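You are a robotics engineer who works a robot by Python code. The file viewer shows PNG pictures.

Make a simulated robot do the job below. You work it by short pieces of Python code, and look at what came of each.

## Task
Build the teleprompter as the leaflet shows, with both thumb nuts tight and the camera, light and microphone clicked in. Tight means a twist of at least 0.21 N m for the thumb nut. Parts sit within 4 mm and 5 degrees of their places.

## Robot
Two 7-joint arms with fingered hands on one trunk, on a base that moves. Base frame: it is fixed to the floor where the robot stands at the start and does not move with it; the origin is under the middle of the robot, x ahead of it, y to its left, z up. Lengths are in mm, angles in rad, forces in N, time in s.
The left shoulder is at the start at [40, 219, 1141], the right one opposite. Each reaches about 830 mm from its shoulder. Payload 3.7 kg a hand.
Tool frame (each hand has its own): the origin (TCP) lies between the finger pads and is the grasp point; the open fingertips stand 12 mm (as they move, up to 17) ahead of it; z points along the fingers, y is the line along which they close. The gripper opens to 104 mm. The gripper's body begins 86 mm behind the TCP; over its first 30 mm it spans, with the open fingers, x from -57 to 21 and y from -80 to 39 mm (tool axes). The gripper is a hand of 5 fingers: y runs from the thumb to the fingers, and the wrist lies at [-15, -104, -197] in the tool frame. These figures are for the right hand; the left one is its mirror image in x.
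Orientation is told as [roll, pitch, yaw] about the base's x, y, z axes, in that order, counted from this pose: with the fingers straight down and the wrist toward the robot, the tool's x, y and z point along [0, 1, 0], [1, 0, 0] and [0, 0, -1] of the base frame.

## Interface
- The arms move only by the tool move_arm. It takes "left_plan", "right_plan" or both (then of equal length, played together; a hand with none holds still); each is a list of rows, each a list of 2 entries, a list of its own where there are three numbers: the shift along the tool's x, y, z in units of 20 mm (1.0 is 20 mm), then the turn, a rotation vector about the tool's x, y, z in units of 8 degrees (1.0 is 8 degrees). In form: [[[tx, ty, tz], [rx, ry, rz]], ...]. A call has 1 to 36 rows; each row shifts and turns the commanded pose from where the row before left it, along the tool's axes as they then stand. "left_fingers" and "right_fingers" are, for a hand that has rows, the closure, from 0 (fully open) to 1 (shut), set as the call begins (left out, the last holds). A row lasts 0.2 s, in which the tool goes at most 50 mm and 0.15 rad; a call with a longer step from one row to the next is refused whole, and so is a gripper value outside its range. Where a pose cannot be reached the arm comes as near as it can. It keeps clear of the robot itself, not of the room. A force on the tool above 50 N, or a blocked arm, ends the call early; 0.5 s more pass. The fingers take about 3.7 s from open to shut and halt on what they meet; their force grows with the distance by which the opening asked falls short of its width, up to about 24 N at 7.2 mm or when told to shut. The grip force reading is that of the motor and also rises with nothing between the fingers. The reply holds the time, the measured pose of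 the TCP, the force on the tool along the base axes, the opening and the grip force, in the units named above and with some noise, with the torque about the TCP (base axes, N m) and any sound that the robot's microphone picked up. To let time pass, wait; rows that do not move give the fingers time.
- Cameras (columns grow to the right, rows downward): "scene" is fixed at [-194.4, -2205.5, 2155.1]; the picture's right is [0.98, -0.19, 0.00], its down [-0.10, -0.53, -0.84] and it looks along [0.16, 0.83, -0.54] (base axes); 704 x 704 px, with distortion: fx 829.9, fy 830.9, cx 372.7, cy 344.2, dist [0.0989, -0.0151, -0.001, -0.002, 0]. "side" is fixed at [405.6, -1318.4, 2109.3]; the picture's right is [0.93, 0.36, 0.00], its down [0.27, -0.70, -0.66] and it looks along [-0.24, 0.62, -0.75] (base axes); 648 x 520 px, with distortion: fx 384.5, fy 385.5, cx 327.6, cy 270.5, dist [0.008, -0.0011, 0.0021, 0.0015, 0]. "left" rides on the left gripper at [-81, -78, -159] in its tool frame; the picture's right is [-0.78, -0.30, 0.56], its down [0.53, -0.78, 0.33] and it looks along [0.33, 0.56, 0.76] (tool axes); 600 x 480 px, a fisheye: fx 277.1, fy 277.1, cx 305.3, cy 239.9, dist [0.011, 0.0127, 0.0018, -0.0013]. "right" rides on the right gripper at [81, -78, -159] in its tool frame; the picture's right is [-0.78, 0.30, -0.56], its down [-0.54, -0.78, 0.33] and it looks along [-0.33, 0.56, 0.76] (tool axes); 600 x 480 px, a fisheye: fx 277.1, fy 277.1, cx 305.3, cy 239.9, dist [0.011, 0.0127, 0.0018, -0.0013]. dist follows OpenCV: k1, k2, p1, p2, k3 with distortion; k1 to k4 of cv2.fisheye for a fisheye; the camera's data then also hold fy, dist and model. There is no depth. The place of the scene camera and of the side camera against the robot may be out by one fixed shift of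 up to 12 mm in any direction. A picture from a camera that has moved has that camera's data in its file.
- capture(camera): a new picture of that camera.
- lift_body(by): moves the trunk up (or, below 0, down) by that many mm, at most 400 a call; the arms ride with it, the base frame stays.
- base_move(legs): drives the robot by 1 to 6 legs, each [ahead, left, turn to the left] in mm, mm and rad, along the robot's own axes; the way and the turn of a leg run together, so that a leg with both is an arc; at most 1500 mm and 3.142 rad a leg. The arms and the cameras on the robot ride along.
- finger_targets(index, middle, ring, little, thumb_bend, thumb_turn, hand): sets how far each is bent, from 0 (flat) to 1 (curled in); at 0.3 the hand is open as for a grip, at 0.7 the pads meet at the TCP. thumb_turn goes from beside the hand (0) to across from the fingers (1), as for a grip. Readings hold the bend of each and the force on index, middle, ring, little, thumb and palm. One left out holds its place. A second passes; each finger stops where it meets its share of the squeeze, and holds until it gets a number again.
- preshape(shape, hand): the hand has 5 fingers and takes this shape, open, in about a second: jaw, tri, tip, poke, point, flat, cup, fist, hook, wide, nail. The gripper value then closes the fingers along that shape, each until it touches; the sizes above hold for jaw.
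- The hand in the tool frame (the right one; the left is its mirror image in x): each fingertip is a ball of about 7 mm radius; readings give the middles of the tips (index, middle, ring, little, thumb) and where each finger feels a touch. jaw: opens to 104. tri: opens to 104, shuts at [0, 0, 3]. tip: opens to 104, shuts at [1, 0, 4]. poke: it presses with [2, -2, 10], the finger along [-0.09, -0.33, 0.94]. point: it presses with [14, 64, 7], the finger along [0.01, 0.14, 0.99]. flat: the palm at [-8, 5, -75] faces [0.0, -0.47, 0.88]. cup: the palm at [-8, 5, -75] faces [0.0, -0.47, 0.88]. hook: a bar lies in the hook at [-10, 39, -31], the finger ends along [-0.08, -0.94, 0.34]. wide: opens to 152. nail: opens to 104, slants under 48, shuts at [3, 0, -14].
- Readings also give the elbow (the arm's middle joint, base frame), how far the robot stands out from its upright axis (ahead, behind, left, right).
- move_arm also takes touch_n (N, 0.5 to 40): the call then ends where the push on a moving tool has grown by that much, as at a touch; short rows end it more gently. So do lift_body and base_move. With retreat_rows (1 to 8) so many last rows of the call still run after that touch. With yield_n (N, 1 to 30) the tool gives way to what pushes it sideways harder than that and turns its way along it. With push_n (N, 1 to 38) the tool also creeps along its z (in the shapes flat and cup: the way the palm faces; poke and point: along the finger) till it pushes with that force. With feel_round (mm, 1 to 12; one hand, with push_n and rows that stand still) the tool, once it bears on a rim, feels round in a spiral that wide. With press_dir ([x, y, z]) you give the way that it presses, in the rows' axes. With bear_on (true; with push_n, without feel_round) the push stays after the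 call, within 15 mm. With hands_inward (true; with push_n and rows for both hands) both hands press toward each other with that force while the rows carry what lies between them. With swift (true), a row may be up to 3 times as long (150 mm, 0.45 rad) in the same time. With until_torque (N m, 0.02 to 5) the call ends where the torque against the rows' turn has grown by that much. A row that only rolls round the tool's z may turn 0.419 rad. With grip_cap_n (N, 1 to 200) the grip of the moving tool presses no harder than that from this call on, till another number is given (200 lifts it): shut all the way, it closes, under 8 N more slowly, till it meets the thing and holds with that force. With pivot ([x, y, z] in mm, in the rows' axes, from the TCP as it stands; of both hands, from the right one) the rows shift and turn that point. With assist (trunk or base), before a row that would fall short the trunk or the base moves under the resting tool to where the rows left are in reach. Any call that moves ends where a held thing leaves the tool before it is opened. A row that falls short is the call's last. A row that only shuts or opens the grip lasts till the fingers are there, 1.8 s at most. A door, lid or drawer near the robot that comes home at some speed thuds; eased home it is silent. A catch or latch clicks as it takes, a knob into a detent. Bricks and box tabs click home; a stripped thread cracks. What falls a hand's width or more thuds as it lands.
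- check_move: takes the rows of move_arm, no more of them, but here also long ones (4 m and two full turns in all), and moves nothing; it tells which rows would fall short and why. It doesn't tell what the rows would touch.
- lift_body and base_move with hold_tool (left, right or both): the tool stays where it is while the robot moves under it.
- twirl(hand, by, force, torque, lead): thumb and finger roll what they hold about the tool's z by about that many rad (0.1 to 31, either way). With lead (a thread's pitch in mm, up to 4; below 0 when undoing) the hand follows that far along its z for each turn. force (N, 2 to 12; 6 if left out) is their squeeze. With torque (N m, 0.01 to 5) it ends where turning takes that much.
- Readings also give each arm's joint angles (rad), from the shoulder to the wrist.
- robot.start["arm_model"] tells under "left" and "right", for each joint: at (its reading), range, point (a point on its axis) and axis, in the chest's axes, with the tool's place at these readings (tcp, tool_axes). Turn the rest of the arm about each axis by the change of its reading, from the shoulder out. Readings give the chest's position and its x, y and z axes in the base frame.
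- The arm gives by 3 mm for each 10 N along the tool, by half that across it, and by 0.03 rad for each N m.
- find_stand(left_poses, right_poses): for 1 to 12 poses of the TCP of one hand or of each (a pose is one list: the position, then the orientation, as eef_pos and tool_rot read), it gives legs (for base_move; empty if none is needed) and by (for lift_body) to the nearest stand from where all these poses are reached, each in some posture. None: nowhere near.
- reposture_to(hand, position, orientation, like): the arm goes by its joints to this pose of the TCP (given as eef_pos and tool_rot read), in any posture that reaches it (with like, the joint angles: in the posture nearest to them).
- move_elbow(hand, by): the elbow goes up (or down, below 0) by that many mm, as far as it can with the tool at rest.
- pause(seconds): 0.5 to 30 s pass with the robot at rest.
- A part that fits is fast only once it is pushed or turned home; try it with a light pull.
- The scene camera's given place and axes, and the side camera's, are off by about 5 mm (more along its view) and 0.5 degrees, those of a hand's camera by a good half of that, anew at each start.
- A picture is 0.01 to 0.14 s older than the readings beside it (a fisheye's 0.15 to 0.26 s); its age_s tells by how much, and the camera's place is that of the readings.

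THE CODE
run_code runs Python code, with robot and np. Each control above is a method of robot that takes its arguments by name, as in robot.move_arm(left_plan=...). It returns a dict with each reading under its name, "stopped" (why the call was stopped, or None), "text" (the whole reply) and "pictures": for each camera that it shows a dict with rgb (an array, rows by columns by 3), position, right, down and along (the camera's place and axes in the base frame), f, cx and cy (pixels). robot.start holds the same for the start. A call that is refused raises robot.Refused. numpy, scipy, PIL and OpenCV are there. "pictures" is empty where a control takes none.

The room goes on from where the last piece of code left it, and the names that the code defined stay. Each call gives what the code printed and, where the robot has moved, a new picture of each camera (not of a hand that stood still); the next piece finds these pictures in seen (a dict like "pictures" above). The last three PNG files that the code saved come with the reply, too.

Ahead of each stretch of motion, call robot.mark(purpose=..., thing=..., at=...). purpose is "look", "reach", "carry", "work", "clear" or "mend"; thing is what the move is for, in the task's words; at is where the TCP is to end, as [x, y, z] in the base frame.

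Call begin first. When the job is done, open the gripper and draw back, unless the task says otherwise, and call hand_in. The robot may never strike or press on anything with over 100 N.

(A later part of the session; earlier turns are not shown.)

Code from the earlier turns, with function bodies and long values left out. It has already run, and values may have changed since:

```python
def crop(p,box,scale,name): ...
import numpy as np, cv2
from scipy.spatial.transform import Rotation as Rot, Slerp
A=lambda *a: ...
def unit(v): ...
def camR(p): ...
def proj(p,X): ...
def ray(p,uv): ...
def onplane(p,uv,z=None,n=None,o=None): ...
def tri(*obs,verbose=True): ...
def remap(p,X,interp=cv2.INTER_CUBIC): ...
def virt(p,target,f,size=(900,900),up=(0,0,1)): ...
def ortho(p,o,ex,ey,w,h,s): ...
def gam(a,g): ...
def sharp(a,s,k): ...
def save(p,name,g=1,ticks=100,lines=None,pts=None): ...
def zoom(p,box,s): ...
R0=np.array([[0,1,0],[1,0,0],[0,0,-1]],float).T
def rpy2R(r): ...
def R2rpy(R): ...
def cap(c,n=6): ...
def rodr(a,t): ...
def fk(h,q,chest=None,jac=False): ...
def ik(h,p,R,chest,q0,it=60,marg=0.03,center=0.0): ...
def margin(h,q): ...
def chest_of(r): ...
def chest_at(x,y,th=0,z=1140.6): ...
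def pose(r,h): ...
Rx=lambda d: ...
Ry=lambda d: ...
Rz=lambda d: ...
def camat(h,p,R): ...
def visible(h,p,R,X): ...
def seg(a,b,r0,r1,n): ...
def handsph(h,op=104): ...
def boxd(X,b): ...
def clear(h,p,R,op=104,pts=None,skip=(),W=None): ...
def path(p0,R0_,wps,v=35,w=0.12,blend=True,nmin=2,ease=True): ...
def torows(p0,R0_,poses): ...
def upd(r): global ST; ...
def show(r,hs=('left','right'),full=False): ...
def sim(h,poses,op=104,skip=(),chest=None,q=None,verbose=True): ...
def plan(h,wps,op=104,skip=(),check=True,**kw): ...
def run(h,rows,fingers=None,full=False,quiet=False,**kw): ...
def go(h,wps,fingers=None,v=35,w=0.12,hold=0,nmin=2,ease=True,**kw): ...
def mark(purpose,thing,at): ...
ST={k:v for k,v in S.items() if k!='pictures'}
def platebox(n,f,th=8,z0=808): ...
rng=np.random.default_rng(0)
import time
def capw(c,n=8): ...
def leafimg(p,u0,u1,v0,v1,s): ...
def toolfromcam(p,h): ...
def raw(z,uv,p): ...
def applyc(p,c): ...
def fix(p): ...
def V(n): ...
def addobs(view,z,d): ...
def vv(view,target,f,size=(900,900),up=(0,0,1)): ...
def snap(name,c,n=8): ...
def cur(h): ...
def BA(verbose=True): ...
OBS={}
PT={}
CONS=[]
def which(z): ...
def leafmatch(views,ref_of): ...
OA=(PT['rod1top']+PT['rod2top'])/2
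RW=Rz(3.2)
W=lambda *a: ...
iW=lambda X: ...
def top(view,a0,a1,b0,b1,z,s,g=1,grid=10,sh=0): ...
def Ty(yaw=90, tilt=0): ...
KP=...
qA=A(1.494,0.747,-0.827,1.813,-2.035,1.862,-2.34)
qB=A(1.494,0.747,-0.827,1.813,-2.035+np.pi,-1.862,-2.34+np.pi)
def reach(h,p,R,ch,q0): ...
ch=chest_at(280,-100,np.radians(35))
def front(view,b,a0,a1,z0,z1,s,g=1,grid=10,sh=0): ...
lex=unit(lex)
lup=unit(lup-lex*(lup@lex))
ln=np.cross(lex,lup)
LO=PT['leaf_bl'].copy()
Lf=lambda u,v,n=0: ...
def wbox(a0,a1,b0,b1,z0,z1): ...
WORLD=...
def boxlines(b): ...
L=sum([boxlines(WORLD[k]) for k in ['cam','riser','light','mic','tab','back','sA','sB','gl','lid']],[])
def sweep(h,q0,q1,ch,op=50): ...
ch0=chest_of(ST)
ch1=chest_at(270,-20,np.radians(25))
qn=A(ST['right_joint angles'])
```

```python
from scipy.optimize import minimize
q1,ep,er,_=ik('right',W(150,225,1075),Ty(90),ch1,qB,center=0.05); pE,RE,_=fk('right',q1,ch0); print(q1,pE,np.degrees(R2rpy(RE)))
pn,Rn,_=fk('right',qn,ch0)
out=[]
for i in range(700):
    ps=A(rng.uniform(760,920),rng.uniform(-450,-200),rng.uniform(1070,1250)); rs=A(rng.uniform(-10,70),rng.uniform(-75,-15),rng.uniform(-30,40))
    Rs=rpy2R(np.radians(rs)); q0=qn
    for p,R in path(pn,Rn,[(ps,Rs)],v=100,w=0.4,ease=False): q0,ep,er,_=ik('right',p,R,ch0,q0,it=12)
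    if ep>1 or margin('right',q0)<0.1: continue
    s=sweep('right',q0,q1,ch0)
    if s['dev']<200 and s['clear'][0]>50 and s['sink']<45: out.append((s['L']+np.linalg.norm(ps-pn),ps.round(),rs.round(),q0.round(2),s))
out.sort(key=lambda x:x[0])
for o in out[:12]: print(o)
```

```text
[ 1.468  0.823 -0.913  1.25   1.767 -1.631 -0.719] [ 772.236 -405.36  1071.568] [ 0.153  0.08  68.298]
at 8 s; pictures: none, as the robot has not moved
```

```python
def tcppath(q0,q1,ch,n=15): return A([fk('right',q0+(q1-q0)*t,ch)[0] for t in np.linspace(0,1,n)])
def devof(P):
    d=unit(P[-1]-P[0]); s=np.clip((P-P[0])@d,0,np.linalg.norm(P[-1]-P[0])); return np.linalg.norm(P-P[0]-s[:,None]*d,axis=1).max()
def ang(Ra,Rb): return np.linalg.norm(Rot.from_matrix(Ra.T@Rb).as_rotvec())
def cost(x,det=False):
    ps=x[:3]; Rs=rpy2R(np.radians(x[3:6]/3)); qe=q1+x[6:]/200
    q0=qn
    for p,R in path(pn,Rn,[(ps,Rs)],v=150,w=0.5,ease=False): q0,ep,er,_=ik('right',p,R,ch0,q0,it=8)
    P=tcppath(q0,qe,ch0); pe,Re,_=fk('right',qe,ch0)
    L=np.linalg.norm(np.diff(P,axis=0),axis=1).sum()+np.linalg.norm(ps-pn)+np.linalg.norm(pe-pE)+60*(ang(Rn,Rs)+ang(Re,RE))
    pen=10*max(0,devof(P)-175)+10*max(0,1075-P[:,2].min())+10*max(0,P[:,0].max()-930)+20*ep+3000*max(0,0.1-margin('right',q0))+3000*max(0,0.2-margin('right',qe))
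    if det: return ps,Rs,q0,pe,Re,qe,L,pen
    return L+pen
t0=time.time()
mu=np.r_[830,-330,1200,90,-150,0,np.zeros(7)]; sg=np.ones(13)*50
for g in range(22):
    Xs=mu+sg*rng.standard_normal((70,13)); c=np.array([cost(x) for x in Xs]); E=Xs[c.argsort()[:12]]
    sg=0.5*sg+0.5*np.sqrt(((E-mu)**2).mean(0)); mu=E.mean(0)
ps,Rs,q0,pe,Re,qe,L_,pen=cost(mu,True)
print(time.time()-t0,ps,np.degrees(R2rpy(Rs)),q0,'\n',pe,np.degrees(R2rpy(Re)),qe,L_,pen)
print(sweep('right',q0,qe,ch0)); print(tcppath(q0,qe,ch0).round())
```

```text
9.325912952423096 [ 864.54  -375.008 1109.756] [ 42.649 -58.071  -2.792] [ 1.079  1.095 -1.052  1.626 -2.312 -0.137 -2.23 ] 
 [ 807.782 -381.962 1113.481] [-67.974 -51.136  85.06 ] [ 1.189  1.302 -1.297  1.923  1.47   0.34  -0.678] 433.07204367084324 0.116721444507178
{'dev': 18, 'sink': 0, 'L': 72, 'clear': (116.8, 'rod1', 61, np.float64(1.0)), 'lo': array([ 808., -382., 1110.]), 'hi': array([ 865., -372., 1130.])}
[[ 865. -375. 1110.]
 [ 859. -373. 1116.]
 [ 854. -372. 1121.]
 [ 850. -373. 1125.]
 [ 846. -374. 1128.]
 [ 844. -376. 1130.]
 [ 841. -378. 1129.]
 [ 838. -380. 1127.]
 [ 835. -381. 1124.]
 [ 831. -381. 1121.]
 [ 826. -381. 1118.]
 [ 821. -380. 1115.]
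 [ 816. -379. 1114.]
 [ 812. -380. 1113.]
 [ 808. -382. 1113.]]
at 8 s; pictures: none, as the robot has not moved
```

```python
def plan(h,wps,op=104,skip=(),check=True,start=None,**kw):
    p0,R0_=start or cur(h); poses=path(p0,R0_,wps,**kw); rows=torows(p0,R0_,poses)
    global LASTSIM,LASTPOSES
    LASTPOSES=poses
    if check:
        LASTSIM=sim(h,poses,op,skip)
        k=int(np.ceil(len(poses)/36)); sub=poses[::-1][::k][::-1]
        t=robot.check_move(**{h+'_plan':torows(p0,R0_,sub)})['text']; LASTSIM=LASTSIM+(t.startswith('every row is in reach'),)
        print('check:','\n'.join(l for l in t.split('\n') if 'fingertips at' not in l))
    return rows
pS=A(858,-380,1120); RS=rpy2R(np.radians([36,-55,0]))
rows=plan('right',[(A(890,-345,1060),rpy2R(np.radians([12,-32,-5]))),(pS,RS)],op=50,w=0.135)
if LASTSIM[0][0]>20 and LASTSIM[-1]:
    mark('reach','tablet',pS)
    r=run('right',rows); p,R=cur('right'); print(p,np.degrees(R2rpy(R)))
    q0=A(ST['right_joint angles']); ch0=chest_of(ST)
    for t in [0,0.3,0.5,0.7,1]:
        qq=qe+(q1-qe)*t; pp,RR,_=fk('right',qq,ch0); print(t,pp.round(),np.degrees(R2rpy(RR)).round(),qq.round(2),sweep('right',q0,qq,ch0))
```

```text
right rows 10 clear (42.9, 'rod2', 42, 0) ikerr 0.0 margin 0.27 q [ 1.12  1.13 -1.04  1.7  -2.37  0.02 -2.16]
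check: every row is in reach
t 10.8 stopped: None
  right pos [ 857.3 -382.4 1117.7] rot [ 0.624 -0.962  0.014] F [-0.5  0.5  0.2] T [-0.02  0.04 -0.02] open 51.3 grip 0.0 ff [0.  0.  0.  0.1 0.  0. ]
     q [ 1.143  1.15  -1.075  1.698 -2.234 -0.005 -2.293] margin 0.63 chest [ 233.3 -132.5 1139.7]
  > right joints allow a turn about the tool's z of: [0.0, 0.0]
[ 857.253 -382.467 1116.626] [ 35.776 -55.033   0.683]
0 [ 807. -382. 1115.] [-68. -51.  85.] [ 1.19  1.3  -1.3   1.92  1.47  0.34 -0.68] {'dev': 30, 'sink': 0, 'L': 85, 'clear': (117.2, 'rod1', 61, np.float64(1.0)), 'lo': array([ 807., -383., 1115.]), 'hi': array([ 855., -362., 1141.])}
0.3 [ 857. -396. 1077.] [-44. -36.  66.] [ 1.27  1.16 -1.18  1.72  1.56 -0.25 -0.69] {'dev': 99, 'sink': 0, 'L': 312, 'clear': (144.5, 'rod2', 0, np.float64(1.0)), 'lo': array([ 845., -461., 1077.]), 'hi': array([ 891., -372., 1206.])}
0.5 [ 860. -403. 1061.] [-31. -25.  60.] [ 1.33  1.06 -1.1   1.59  1.62 -0.65 -0.7 ] {'dev': 164, 'sink': 0, 'L': 484, 'clear': (133.4, 'rod2', 0, np.float64(1.0)), 'lo': array([ 849., -521., 1061.]), 'hi': array([ 916., -374., 1245.])}
0.7 [ 838. -405. 1056.] [-19. -14.  59.] [ 1.38  0.97 -1.03  1.45  1.68 -1.04 -0.71] {'dev': 222, 'sink': 2, 'L': 643, 'clear': (127.0, 'rod2', 0, np.float64(1.0)), 'lo': array([ 838., -578., 1053.]), 'hi': array([ 922., -375., 1280.])}
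1 [ 772. -405. 1073.] [ 0.  0. 68.] [ 1.47  0.82 -0.91  1.25  1.77 -1.63 -0.72] {'dev': 290, 'sink': 20, 'L': 844, 'clear': (152.9, 'rod2', 10, np.float64(1.0)), 'lo': array([ 772., -647., 1052.]), 'hi': array([ 905., -376., 1323.])}
at 11 s; pictures: scene, right, side
```

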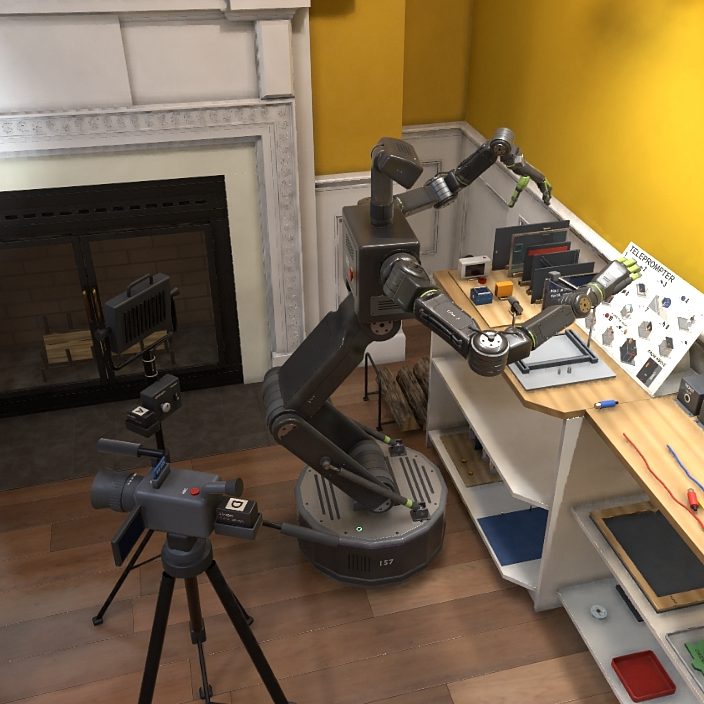

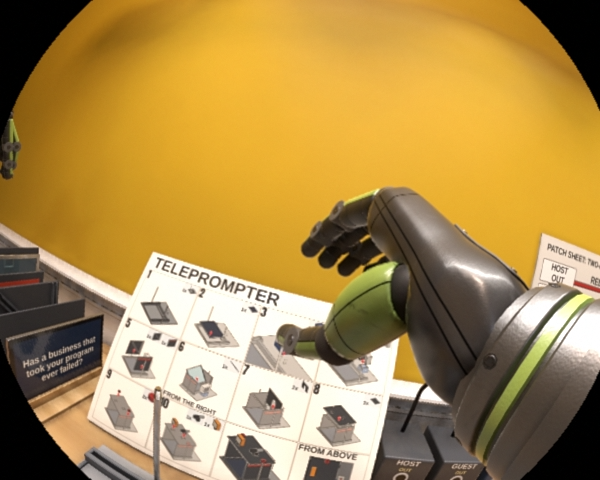

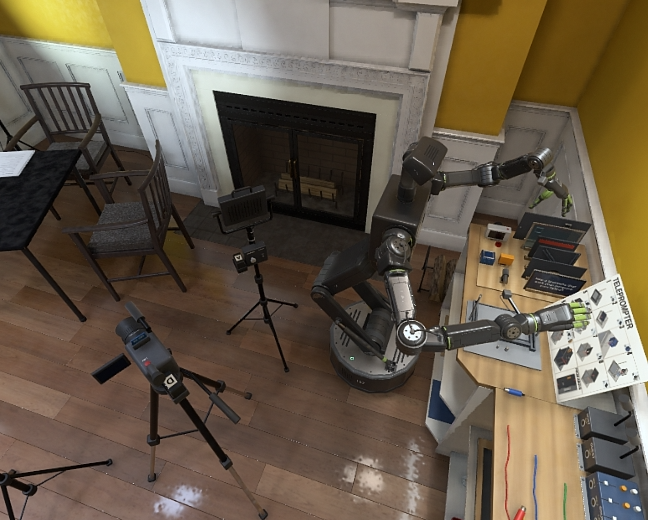

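```python
snap('r4','right')
qq=qe+(q1-qe)*0.42; pp,RR,_=fk('right',qq,ch0); pp=A(835,-400,1085)
qq,ep,er,_=ik('right',pp,RR,ch0,qq); s=sweep('right',q0,qq,ch0); print(qq,s)
mark('reach','tablet',pp)
r=upd(robot.reposture_to(hand='right',position=pp.tolist(),orientation=R2rpy(RR).tolist(),like=qq.tolist())); show(r,('right',))
def basepose():
    c,R=chest_of(ST); th=np.arctan2(R[1,0],R[0,0]); return A(c[0]-3*np.cos(th),c[1]-3*np.sin(th),th)
def leg(x,y,deg):
    b=basepose(); dth=np.radians(deg)-b[2]; d=Rz(-np.degrees(b[2]))[:2,:2]@(A(x,y)-b[:2])
    if abs(dth)>1e-3:
        Vm=np.array([[np.sin(dth),-(1-np.cos(dth))],[1-np.cos(dth),np.sin(dth)]])/dth; d=np.linalg.solve(Vm,d)
    return [float(d[0]),float(d[1]),float(dth)]
def simbase(x,y,deg,op=50,skip=()):
    b=basepose(); z=ST['chest position'][2]
    for h in ('left','right'):
        w=(1e9,)
        for t in np.linspace(0,1,20):
            bb=b+(A(x,y,np.radians(deg))-b)*t
            p,R,pts=fk(h,A(ST[h+'_joint angles']),chest_at(*bb,z=z)); c=clear(h,p,R,ST[h+'_opening'],pts,skip)
            if c[0]<w[0]: w=c
        print(h,w,p.round(),'elbow',pts[3].round())
simbase(270,-20,25); print(leg(270,-20,25))
```

```text
[ 1.335  1.173 -1.133  1.752  1.545 -0.512 -0.587] {'dev': 145, 'sink': 0, 'L': 423, 'clear': (150.3, 'rod2', 0, np.float64(1.0)), 'lo': array([ 835., -495., 1085.]), 'hi': array([ 889., -372., 1244.])}
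t 16.1 stopped: None
  right pos [ 835.3 -401.3 1083.8] rot [-0.625 -0.504  1.076] F [-0.1 -0.2  0.4] T [ 0.02 -0.01  0.01] open 51.3 grip 0.0 ff [0. 0. 0. 0. 0. 0.]
     q [ 1.299  1.175 -1.086  1.763  1.527 -0.525 -0.581] margin 0.75 chest [ 233.1 -133.4 1140.8]
left (158.2, 'gl', 0) [ 670.  411. 1143.] elbow [ 382.  465. 1130.]
right (87.9, 'rod2', 40) [ 930.  -10. 1089.] elbow [ 643. -403. 1114.]
[64.0895708499205, 102.83450178228017, 0.4346323146362462]
at 16 s; pictures: scene, right, side
```

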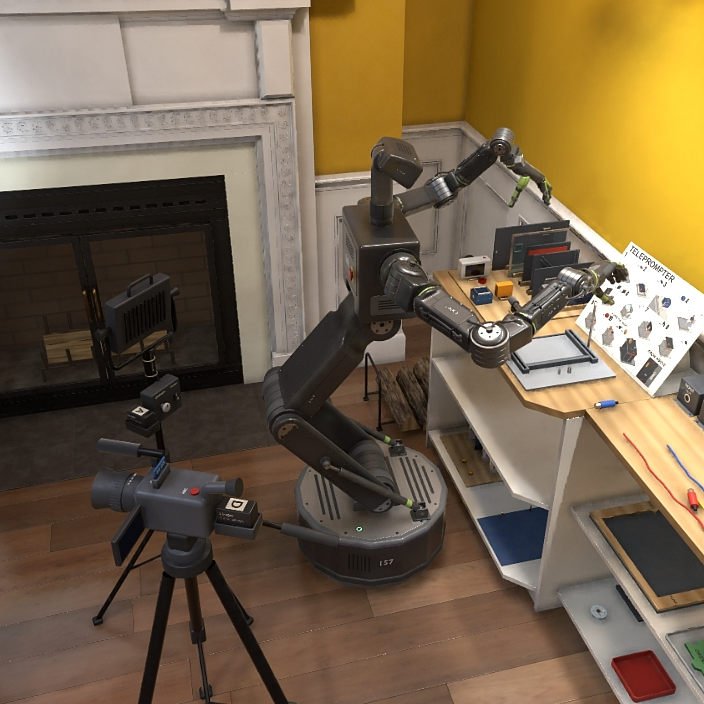

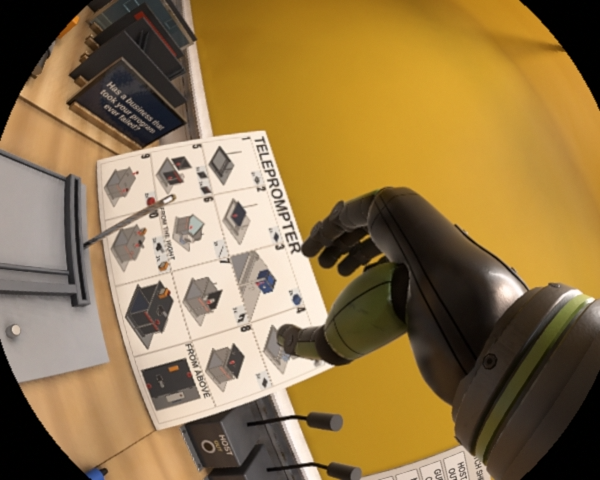

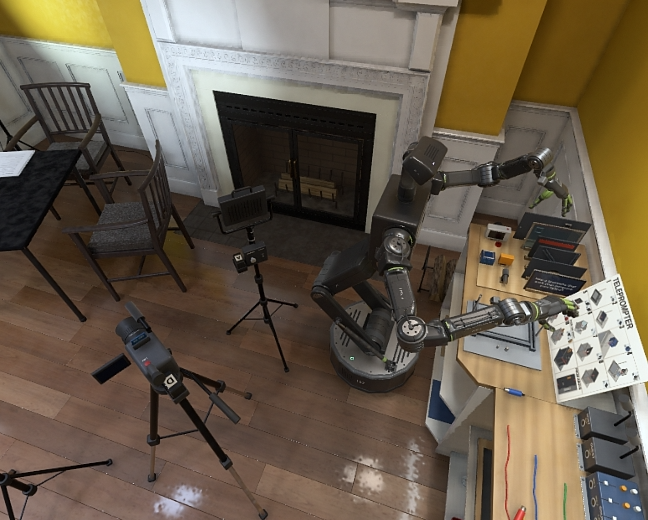

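```python
snap('r5','right')
pH=W(181,238,975)
mark('reach','tablet',pH)
r=upd(robot.base_move(legs=[leg(270,-20,25)])); show(r); print(basepose())
snap('r6','right'); snap('l2','left')
r=upd(robot.preshape(shape='tri',hand='right')); show(r,('right',),True)
rows=plan('right',[(W(183,240,1010),Ty(90,-4)),(pH,Ty(90))],op=60)
```

```text
t 18.4 stopped: None
  left pos [ 674.9  411.5 1140.3] rot [0.    0.002 0.435] F [-0.1  0.2  0.3] T [0.01 0.01 0.  ] open 103.8 grip 0.1 ff [0.1 0.  0.  0.  0.  0. ]
     q [ 1.47   0.616 -0.712  1.634  0.969 -1.911  0.648] margin 0.1 chest [ 272.3  -16.9 1140.5]
  right pos [ 931.9   -7.6 1085.3] rot [-0.623 -0.505  1.508] F [-1.   0.4 -0.5] T [-0.05 -0.02 -0.04] open 51.3 grip 0.0 ff [0.  0.1 0.1 0.  0.  0.1]
     q [ 1.299  1.175 -1.086  1.763  1.529 -0.527 -0.581] margin 0.75 chest [ 272.3  -16.9 1140.5]
[269.579 -18.162   0.434]
t 19.3 stopped: None
  right pos [ 932.    -8.  1085.3] rot [-0.623 -0.507  1.507] F [ 0.7 -0.3 -0.7] T [ 0.02  0.   -0.01] open 95.6 grip 0.1 ff [0.  0.  0.  0.1 0.  0.1]
     q [ 1.299  1.175 -1.086  1.763  1.529 -0.525 -0.581] margin 0.75 chest [ 272.3  -17.1 1140.5]
     tips [[9.4, 58.0, 3.2], [-9.1, 59.0, 4.0], [-25.1, -7.8, -52.8], [-36.9, -9.2, -58.2], [0.5, -58.6, 1.5]] bend [0.32 0.3  0.94 0.93 0.34 0.98]
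right rows 10 clear (32.5, 'back', 0, 9) ikerr 0.0 margin 0.61 q [ 1.4   0.81 -1.13  1.14  1.83 -1.4  -0.9 ]
check: every row is in reach
at 20 s; pictures: scene, right, left, side
```

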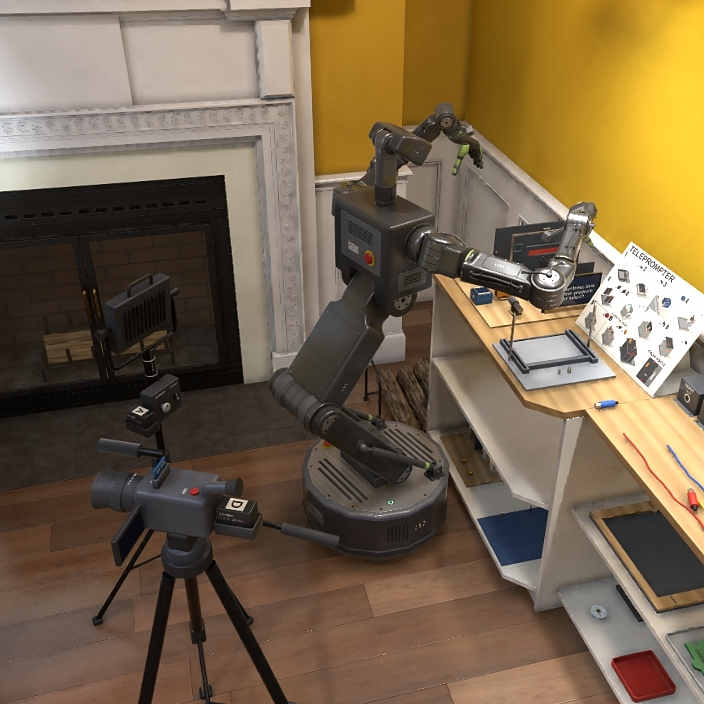

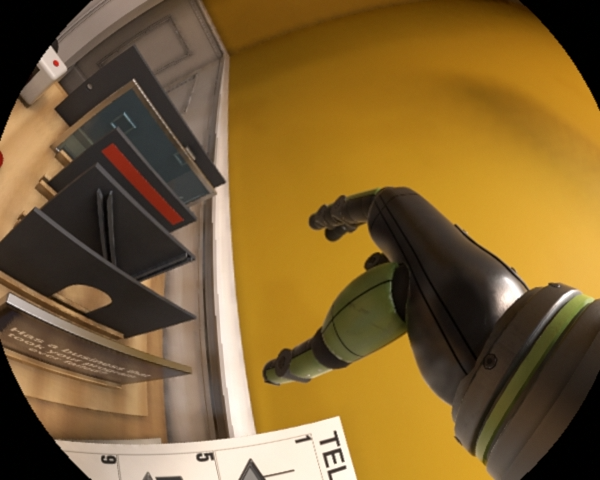

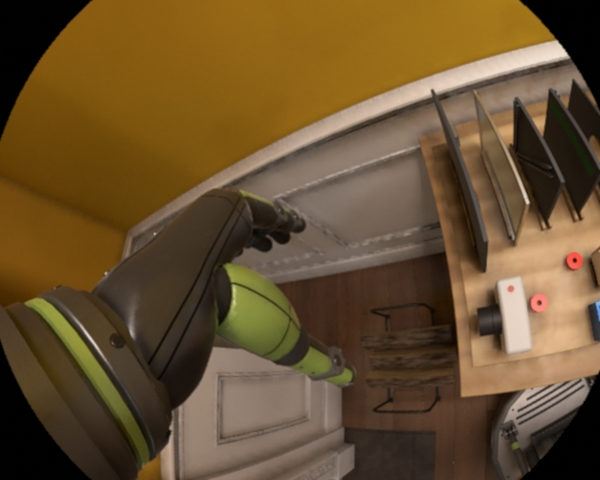

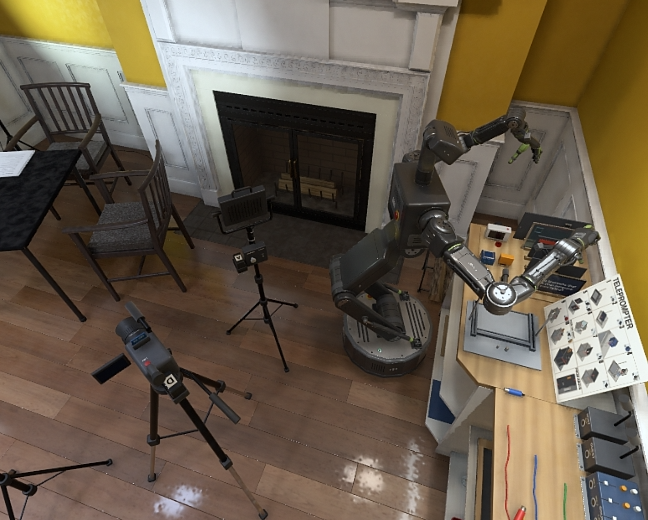

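```python
r=run('right',rows,0.65,full=True)
snap('r7','right')
p,R=cur('right'); print(iW(p),np.degrees(R2rpy(RW.T@R)))
print(leafmatch(['r0','l0','r1','l1','r2','r3','d0','r4','r5'],lambda u:'r3' if u<215 else 'r2'))
z7=zoom(V('r7'),(60,20,420,420),3); save(z7,'a.png',0.7)
z6=zoom(V('r6'),(0,30,260,420),3); save(z6,'b.png',0.7)
z2=zoom(V('l2'),(400,70,600,400),4); save(z2,'c.png',0.7)
```

```text
t 24.5 stopped: None
  right pos [904.4 -22.7 975.5] rot [-0.002 -0.001  1.626] F [ 0.7 -0.4  0. ] T [ 0.   -0.03 -0.01] open 34.5 grip 0.0 ff [0. 0. 0. 0. 0. 0.]
     q [ 1.429  0.834 -1.196  1.183  1.871 -1.36  -0.883] margin 0.65 chest [ 273.8  -16.9 1141.5]
     tips [[9.3, 25.2, 4.0], [-8.9, 25.3, 4.2], [-26.1, -7.3, -55.6], [-37.2, -8.4, -62.2], [0.0, -26.9, 2.7]] bend [0.56 0.57 0.95 0.96 0.57 1.  ]
  > right joints allow a turn about the tool's z of: [3.491, -0.873]
[179.658 239.697 974.736] [-0.058  0.034 89.945]
188
at 25 s; pictures: scene, right, side, a.png, b.png, c.png
```

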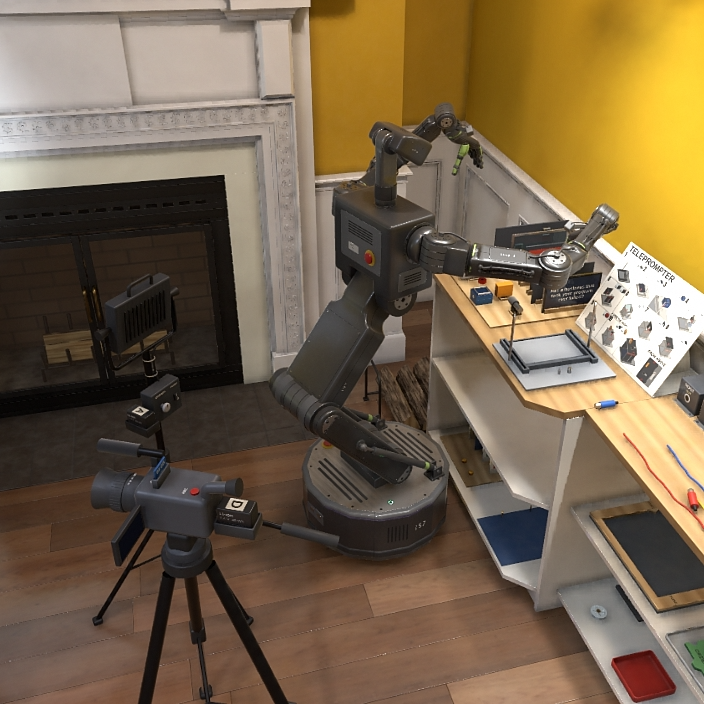

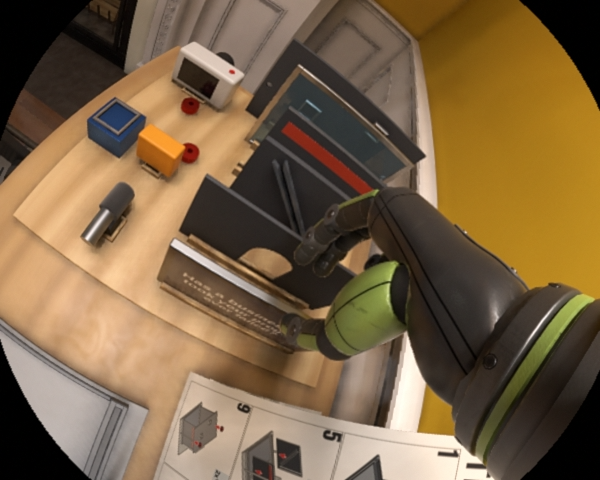

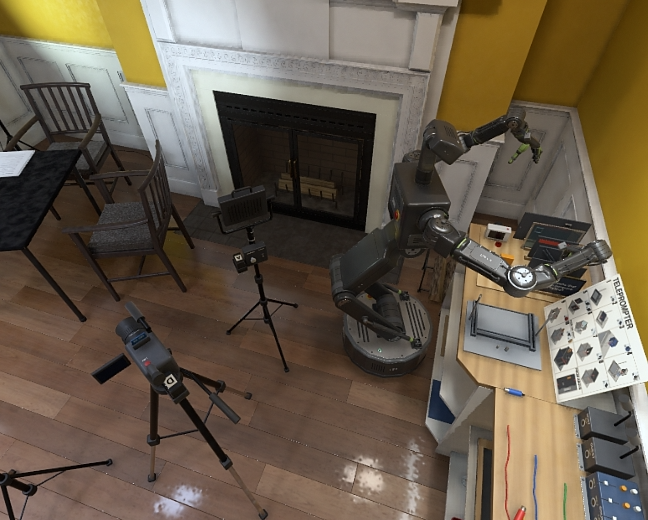

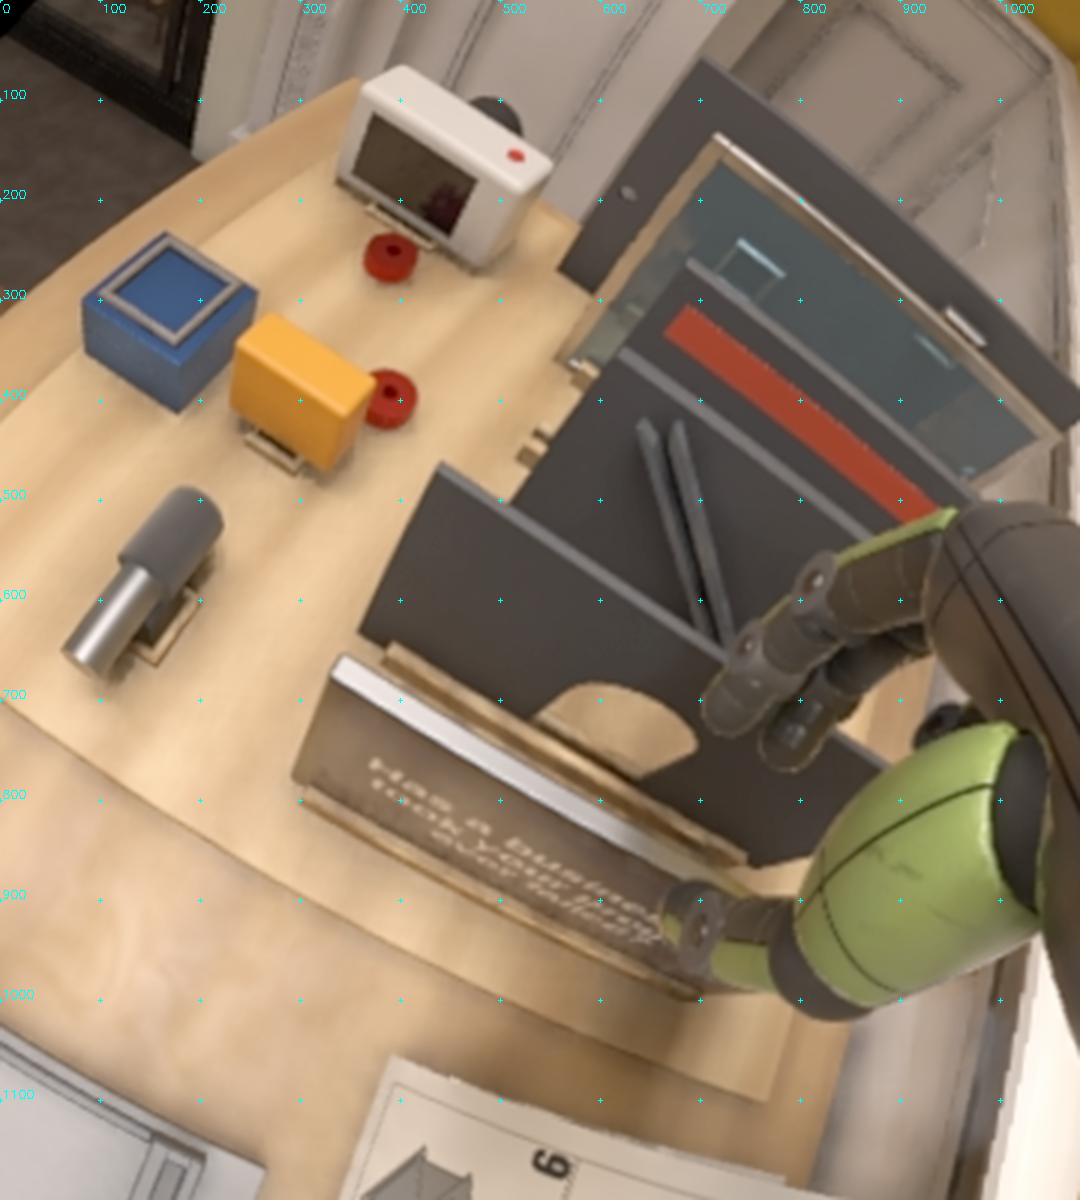

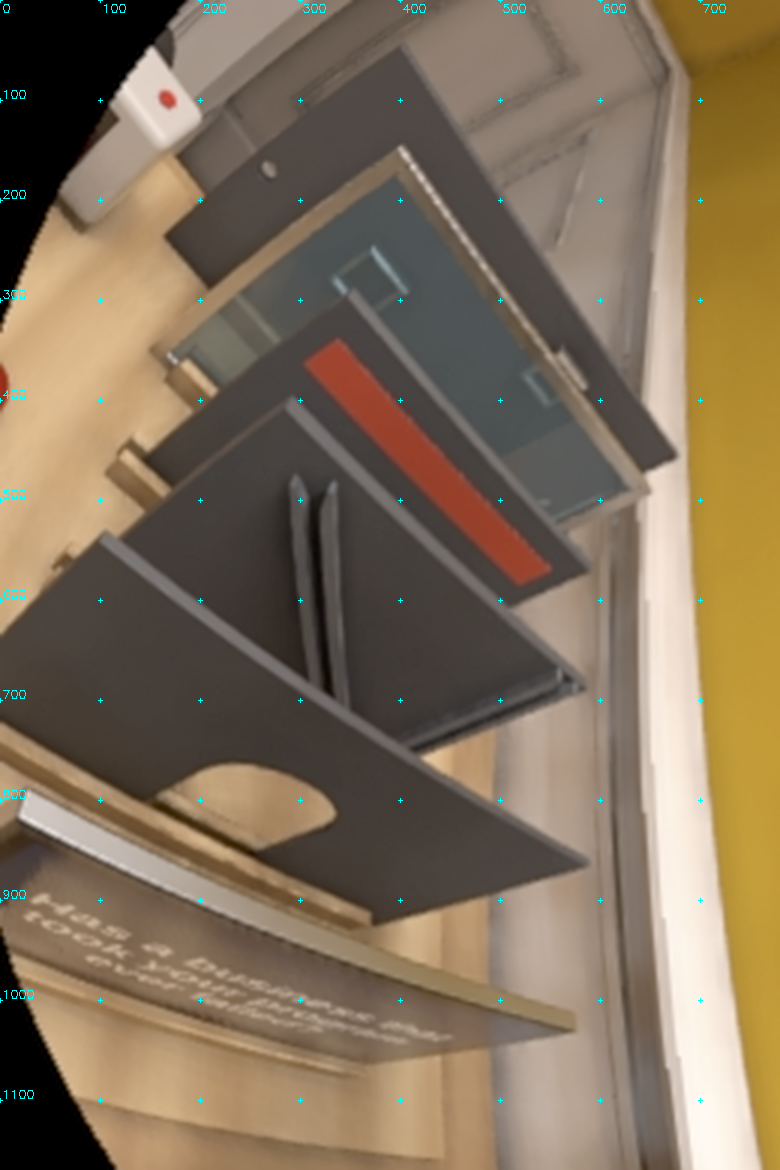

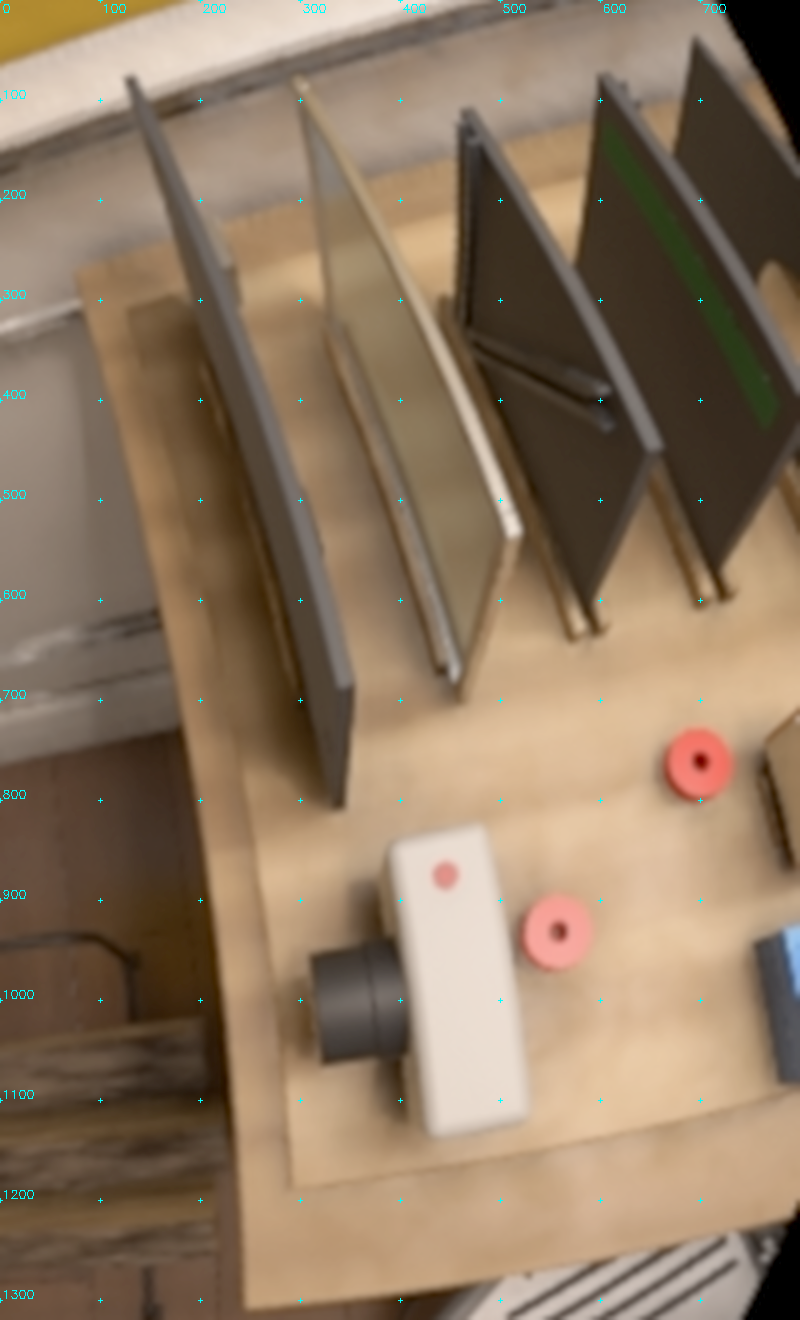

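```python
addobs('r7',z7,{'camdot':(516,155.5),'nut1':(393.5,251),'nut2':(389.5,392),'leaf_bl':(392,1055),'base_fr':(266,1167),'lidhole':(628,192),'stripe_n':(690,305),'stripe_nb':(664,334)})
addobs('r6',z6,{'camdot':(167,99),'lidhole':(268,169),'stripe_n':(338,338),'stripe_nb':(304,361)})
addobs('l2',z2,{'camdot':(445,875),'nut1':(559,931),'nut2':(700,762)})
for k in ['tab_n','tab_f','back_n','back_f','sA_n','sA_f','sB_n','sB_f','gl_n','gl_f','lid_n','lid_f']: OBS.pop(k,None)
BA()
for k in OBS:
    if not k.startswith('lf'): print(k,iW(PT[k]).round(1),end='; ')
lib5=r'''
def prof(p,P,Q,D,rng_=5,n=40,step=0.1):
    s=np.arange(-rng_,rng_+step/2,step); X=np.linspace(P,Q,n)[:,None,:]+s[None,:,None]*A(D)
    uv=proj(p,X).astype(np.float32); from scipy.ndimage import map_coordinates
    I=np.stack([map_coordinates(p['rgb'][...,c].astype(np.float32),[uv[...,1],uv[...,0]],order=1) for c in range(3)],-1)
    return s,I.mean(0)
def edge1(p,P,Q,rpx=3.0,sign=0):
    """strongest edge near the 3D line P-Q; gives the unit normal (3D, across the view ray) and the offset along it in mm"""
    from scipy.ndimage import gaussian_filter1d
    M=(P+Q)/2; N=unit(np.cross(Q-P,M-p['position'])); k=np.linalg.norm(proj(p,M+N)-proj(p,M))
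    s,I=prof(p,P,Q,N,(rpx+2)/k,step=0.05/k); g=np.linalg.norm(gaussian_filter1d(I,10,axis=0,order=1),axis=1); g[np.abs(s)>rpx/k]=0
    i=g.argmax(); return N,s[i],g[i]*20,k
def edgefit(name,Pw,Qw,views,rpx=3.0,fixed=None):
    P,Q=W(*Pw),W(*Qw); d=unit(Q-P); rows=[];b=[];info=[]
    for v in views:
        N,s,g,k=edge1(V(v),P,Q,rpx); rows.append(N@RW*k); b.append(s*k); info.append('%s n%s %.1f g%d'%(v,(N@RW).round(2),s,g))
    rows.append(d@RW*10); b.append(0)
    if fixed is not None: rows.append(A(fixed)*10); b.append(0)
    x=np.linalg.lstsq(A(rows),A(b),rcond=None)[0]
    print(name,((A(Pw)+A(Qw))/2+x).round(1),'res',(A(rows)@x-b)[:len(views)].round(1),'|',' ; '.join(info) if len(views)<3 else '')
    return (A(Pw)+A(Qw))/2+x
'''
open('lib5.py','w').write(lib5); exec(lib5)
print()
edgefit('tab top screen edge near',(95,234.5,934),(150,234.5,934),['r7','r6','r1','r4','r5','l1'],2)
edgefit('tab top back edge near',(95,242.5,934),(150,242.5,934),['r7','r6','r1','l1','l0'],2)
edgefit('tab top screen edge far',(210,234.5,934),(270,234.5,934),['r6','r1','r4','r5'],2)
save(np.vstack([front(v,234.5,70,300,795,945,3,0.7) for v in ['r4','r5']]),'a.png',1,0)
save(np.hstack([top(v,70,300,220,255,934,5,0.8,sh=1) for v in ['r7','r6','r1','r4','l0','l1']]),'b.png',1,0)
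```

```text
right [-4.29 -0.94  1.69  8.39 -4.36  0.72] +- [0.25 0.3  0.13 0.39 0.52 0.71]
left [-3.28 -2.94  6.85  1.72 -4.73 -4.5 ] +- [0.68 0.48 0.54 0.88 1.45 0.69]
scene [ -4.88 -12.89 -16.44   2.25  -8.53  -3.7 ] +- [6.19 7.96 5.98 2.83 2.39 2.72]
side [-5.51 -7.9  -2.74 -0.17 -1.73 -8.4 ] +- [4.02 4.12 2.44 2.06 2.36 2.12]
r0 40 rms 0.6 []
l0 26 rms 0.37 []
s0 13 rms 0.48 []
d0 49 rms 0.26 []
r1 37 rms 0.42 [('gF_fo', [-0.4, -1.5])]
r3 26 rms 0.57 []
l1 31 rms 0.24 []
r7 8 rms 0.69 [('base_fr', [0.1, 1.7])]
r6 4 rms 0.2 []
l2 3 rms 1.06 [('nut2', [-0.0, -1.2])]
r4 23 rms 2.09 [('lf20_252', [2.3, 0.4]), ('lf62_210', [2.2, 0.0]), ('lf100_252', [1.9, -0.0]), ('lf20_167', [2.6, -0.0]), ('lf62_125', [2.5, -0.2]), ('lf100_167', [2.2, -0.3]), ('lf20_82', [2.7, -0.2]), ('lf62_40', [2.6, -0.5]), ('lf123_252', [1.9, -0.1]), ('lf165_210', [1.9, -0.4]), ('lf203_252', [1.6, -0.3]), ('lf123_167', [2.3, -0.3]), ('lf165_125', [2.2, -0.6]), ('lf203_167', [2.0, -0.3]), ('lf165_40', [2.3, -0.8]), ('lf203_82', [2.1, -0.6]), ('lf226_252', [1.9, -0.0]), ('lf268_125', [1.8, -0.6]), ('lf226_82', [1.9, -0.8]), ('lf306_82', [1.4, -0.6]), ('lf371_125', [1.2, -0.5]), ('lf409_167', [1.1, -0.4]), ('lf329_82', [1.3, -0.7])]
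r5 30 rms 0.32 []
r2 20 rms 0.43 []
base_fl [-138.    96.7  810.1]; base_bl [-136.8 -151.7  810.1]; base_br [ 141.6 -151.2  810.1]; base_fr [140.4  98.  810. ]; rod1top [-125.4   -2.3  973.4]; rod2top [130.2  -1.2 973.3]; rod1bot [-125.   -3.  812.]; pegbig [  17.2 -103.3  826.2]; pegsm [ -14.9 -103.7  826.2]; mat [-105.2  195.5  806.5]; camdot [ -2.2 525.1 878.8]; nut1 [-25.  474.1 823. ]; nut2 [ 26.9 397.5 823.5]; leaf_bl [167.4 157.5 805.3]; leaf_tl [ 319.9  166.6 1063.7]; leaf_br [ 188.4 -262.5  805. ]; gF_fo [119.9  94.6 823.2]; gF_ro [120.5 -80.1 823.2]; lidhole [ 54.  551.4 882.7]; stripe_n [111.9 428.1 936.9]; stripe_nb [111.4 427.  919.3]; 
tab top screen edge near [122.5 233.4 933.7] res [ 0.4 -0.5  1.3 -1.3  0.6 -0.4] | 
tab top back edge near [122.5 241.5 936.3] res [ 0.8 -2.1  2.3  1.1 -0.2] | 
tab top screen edge far [240.  233.9 930.4] res [-0.2  0.6 -0.2  0.1] |
at 25 s; pictures: a.png, b.png
```

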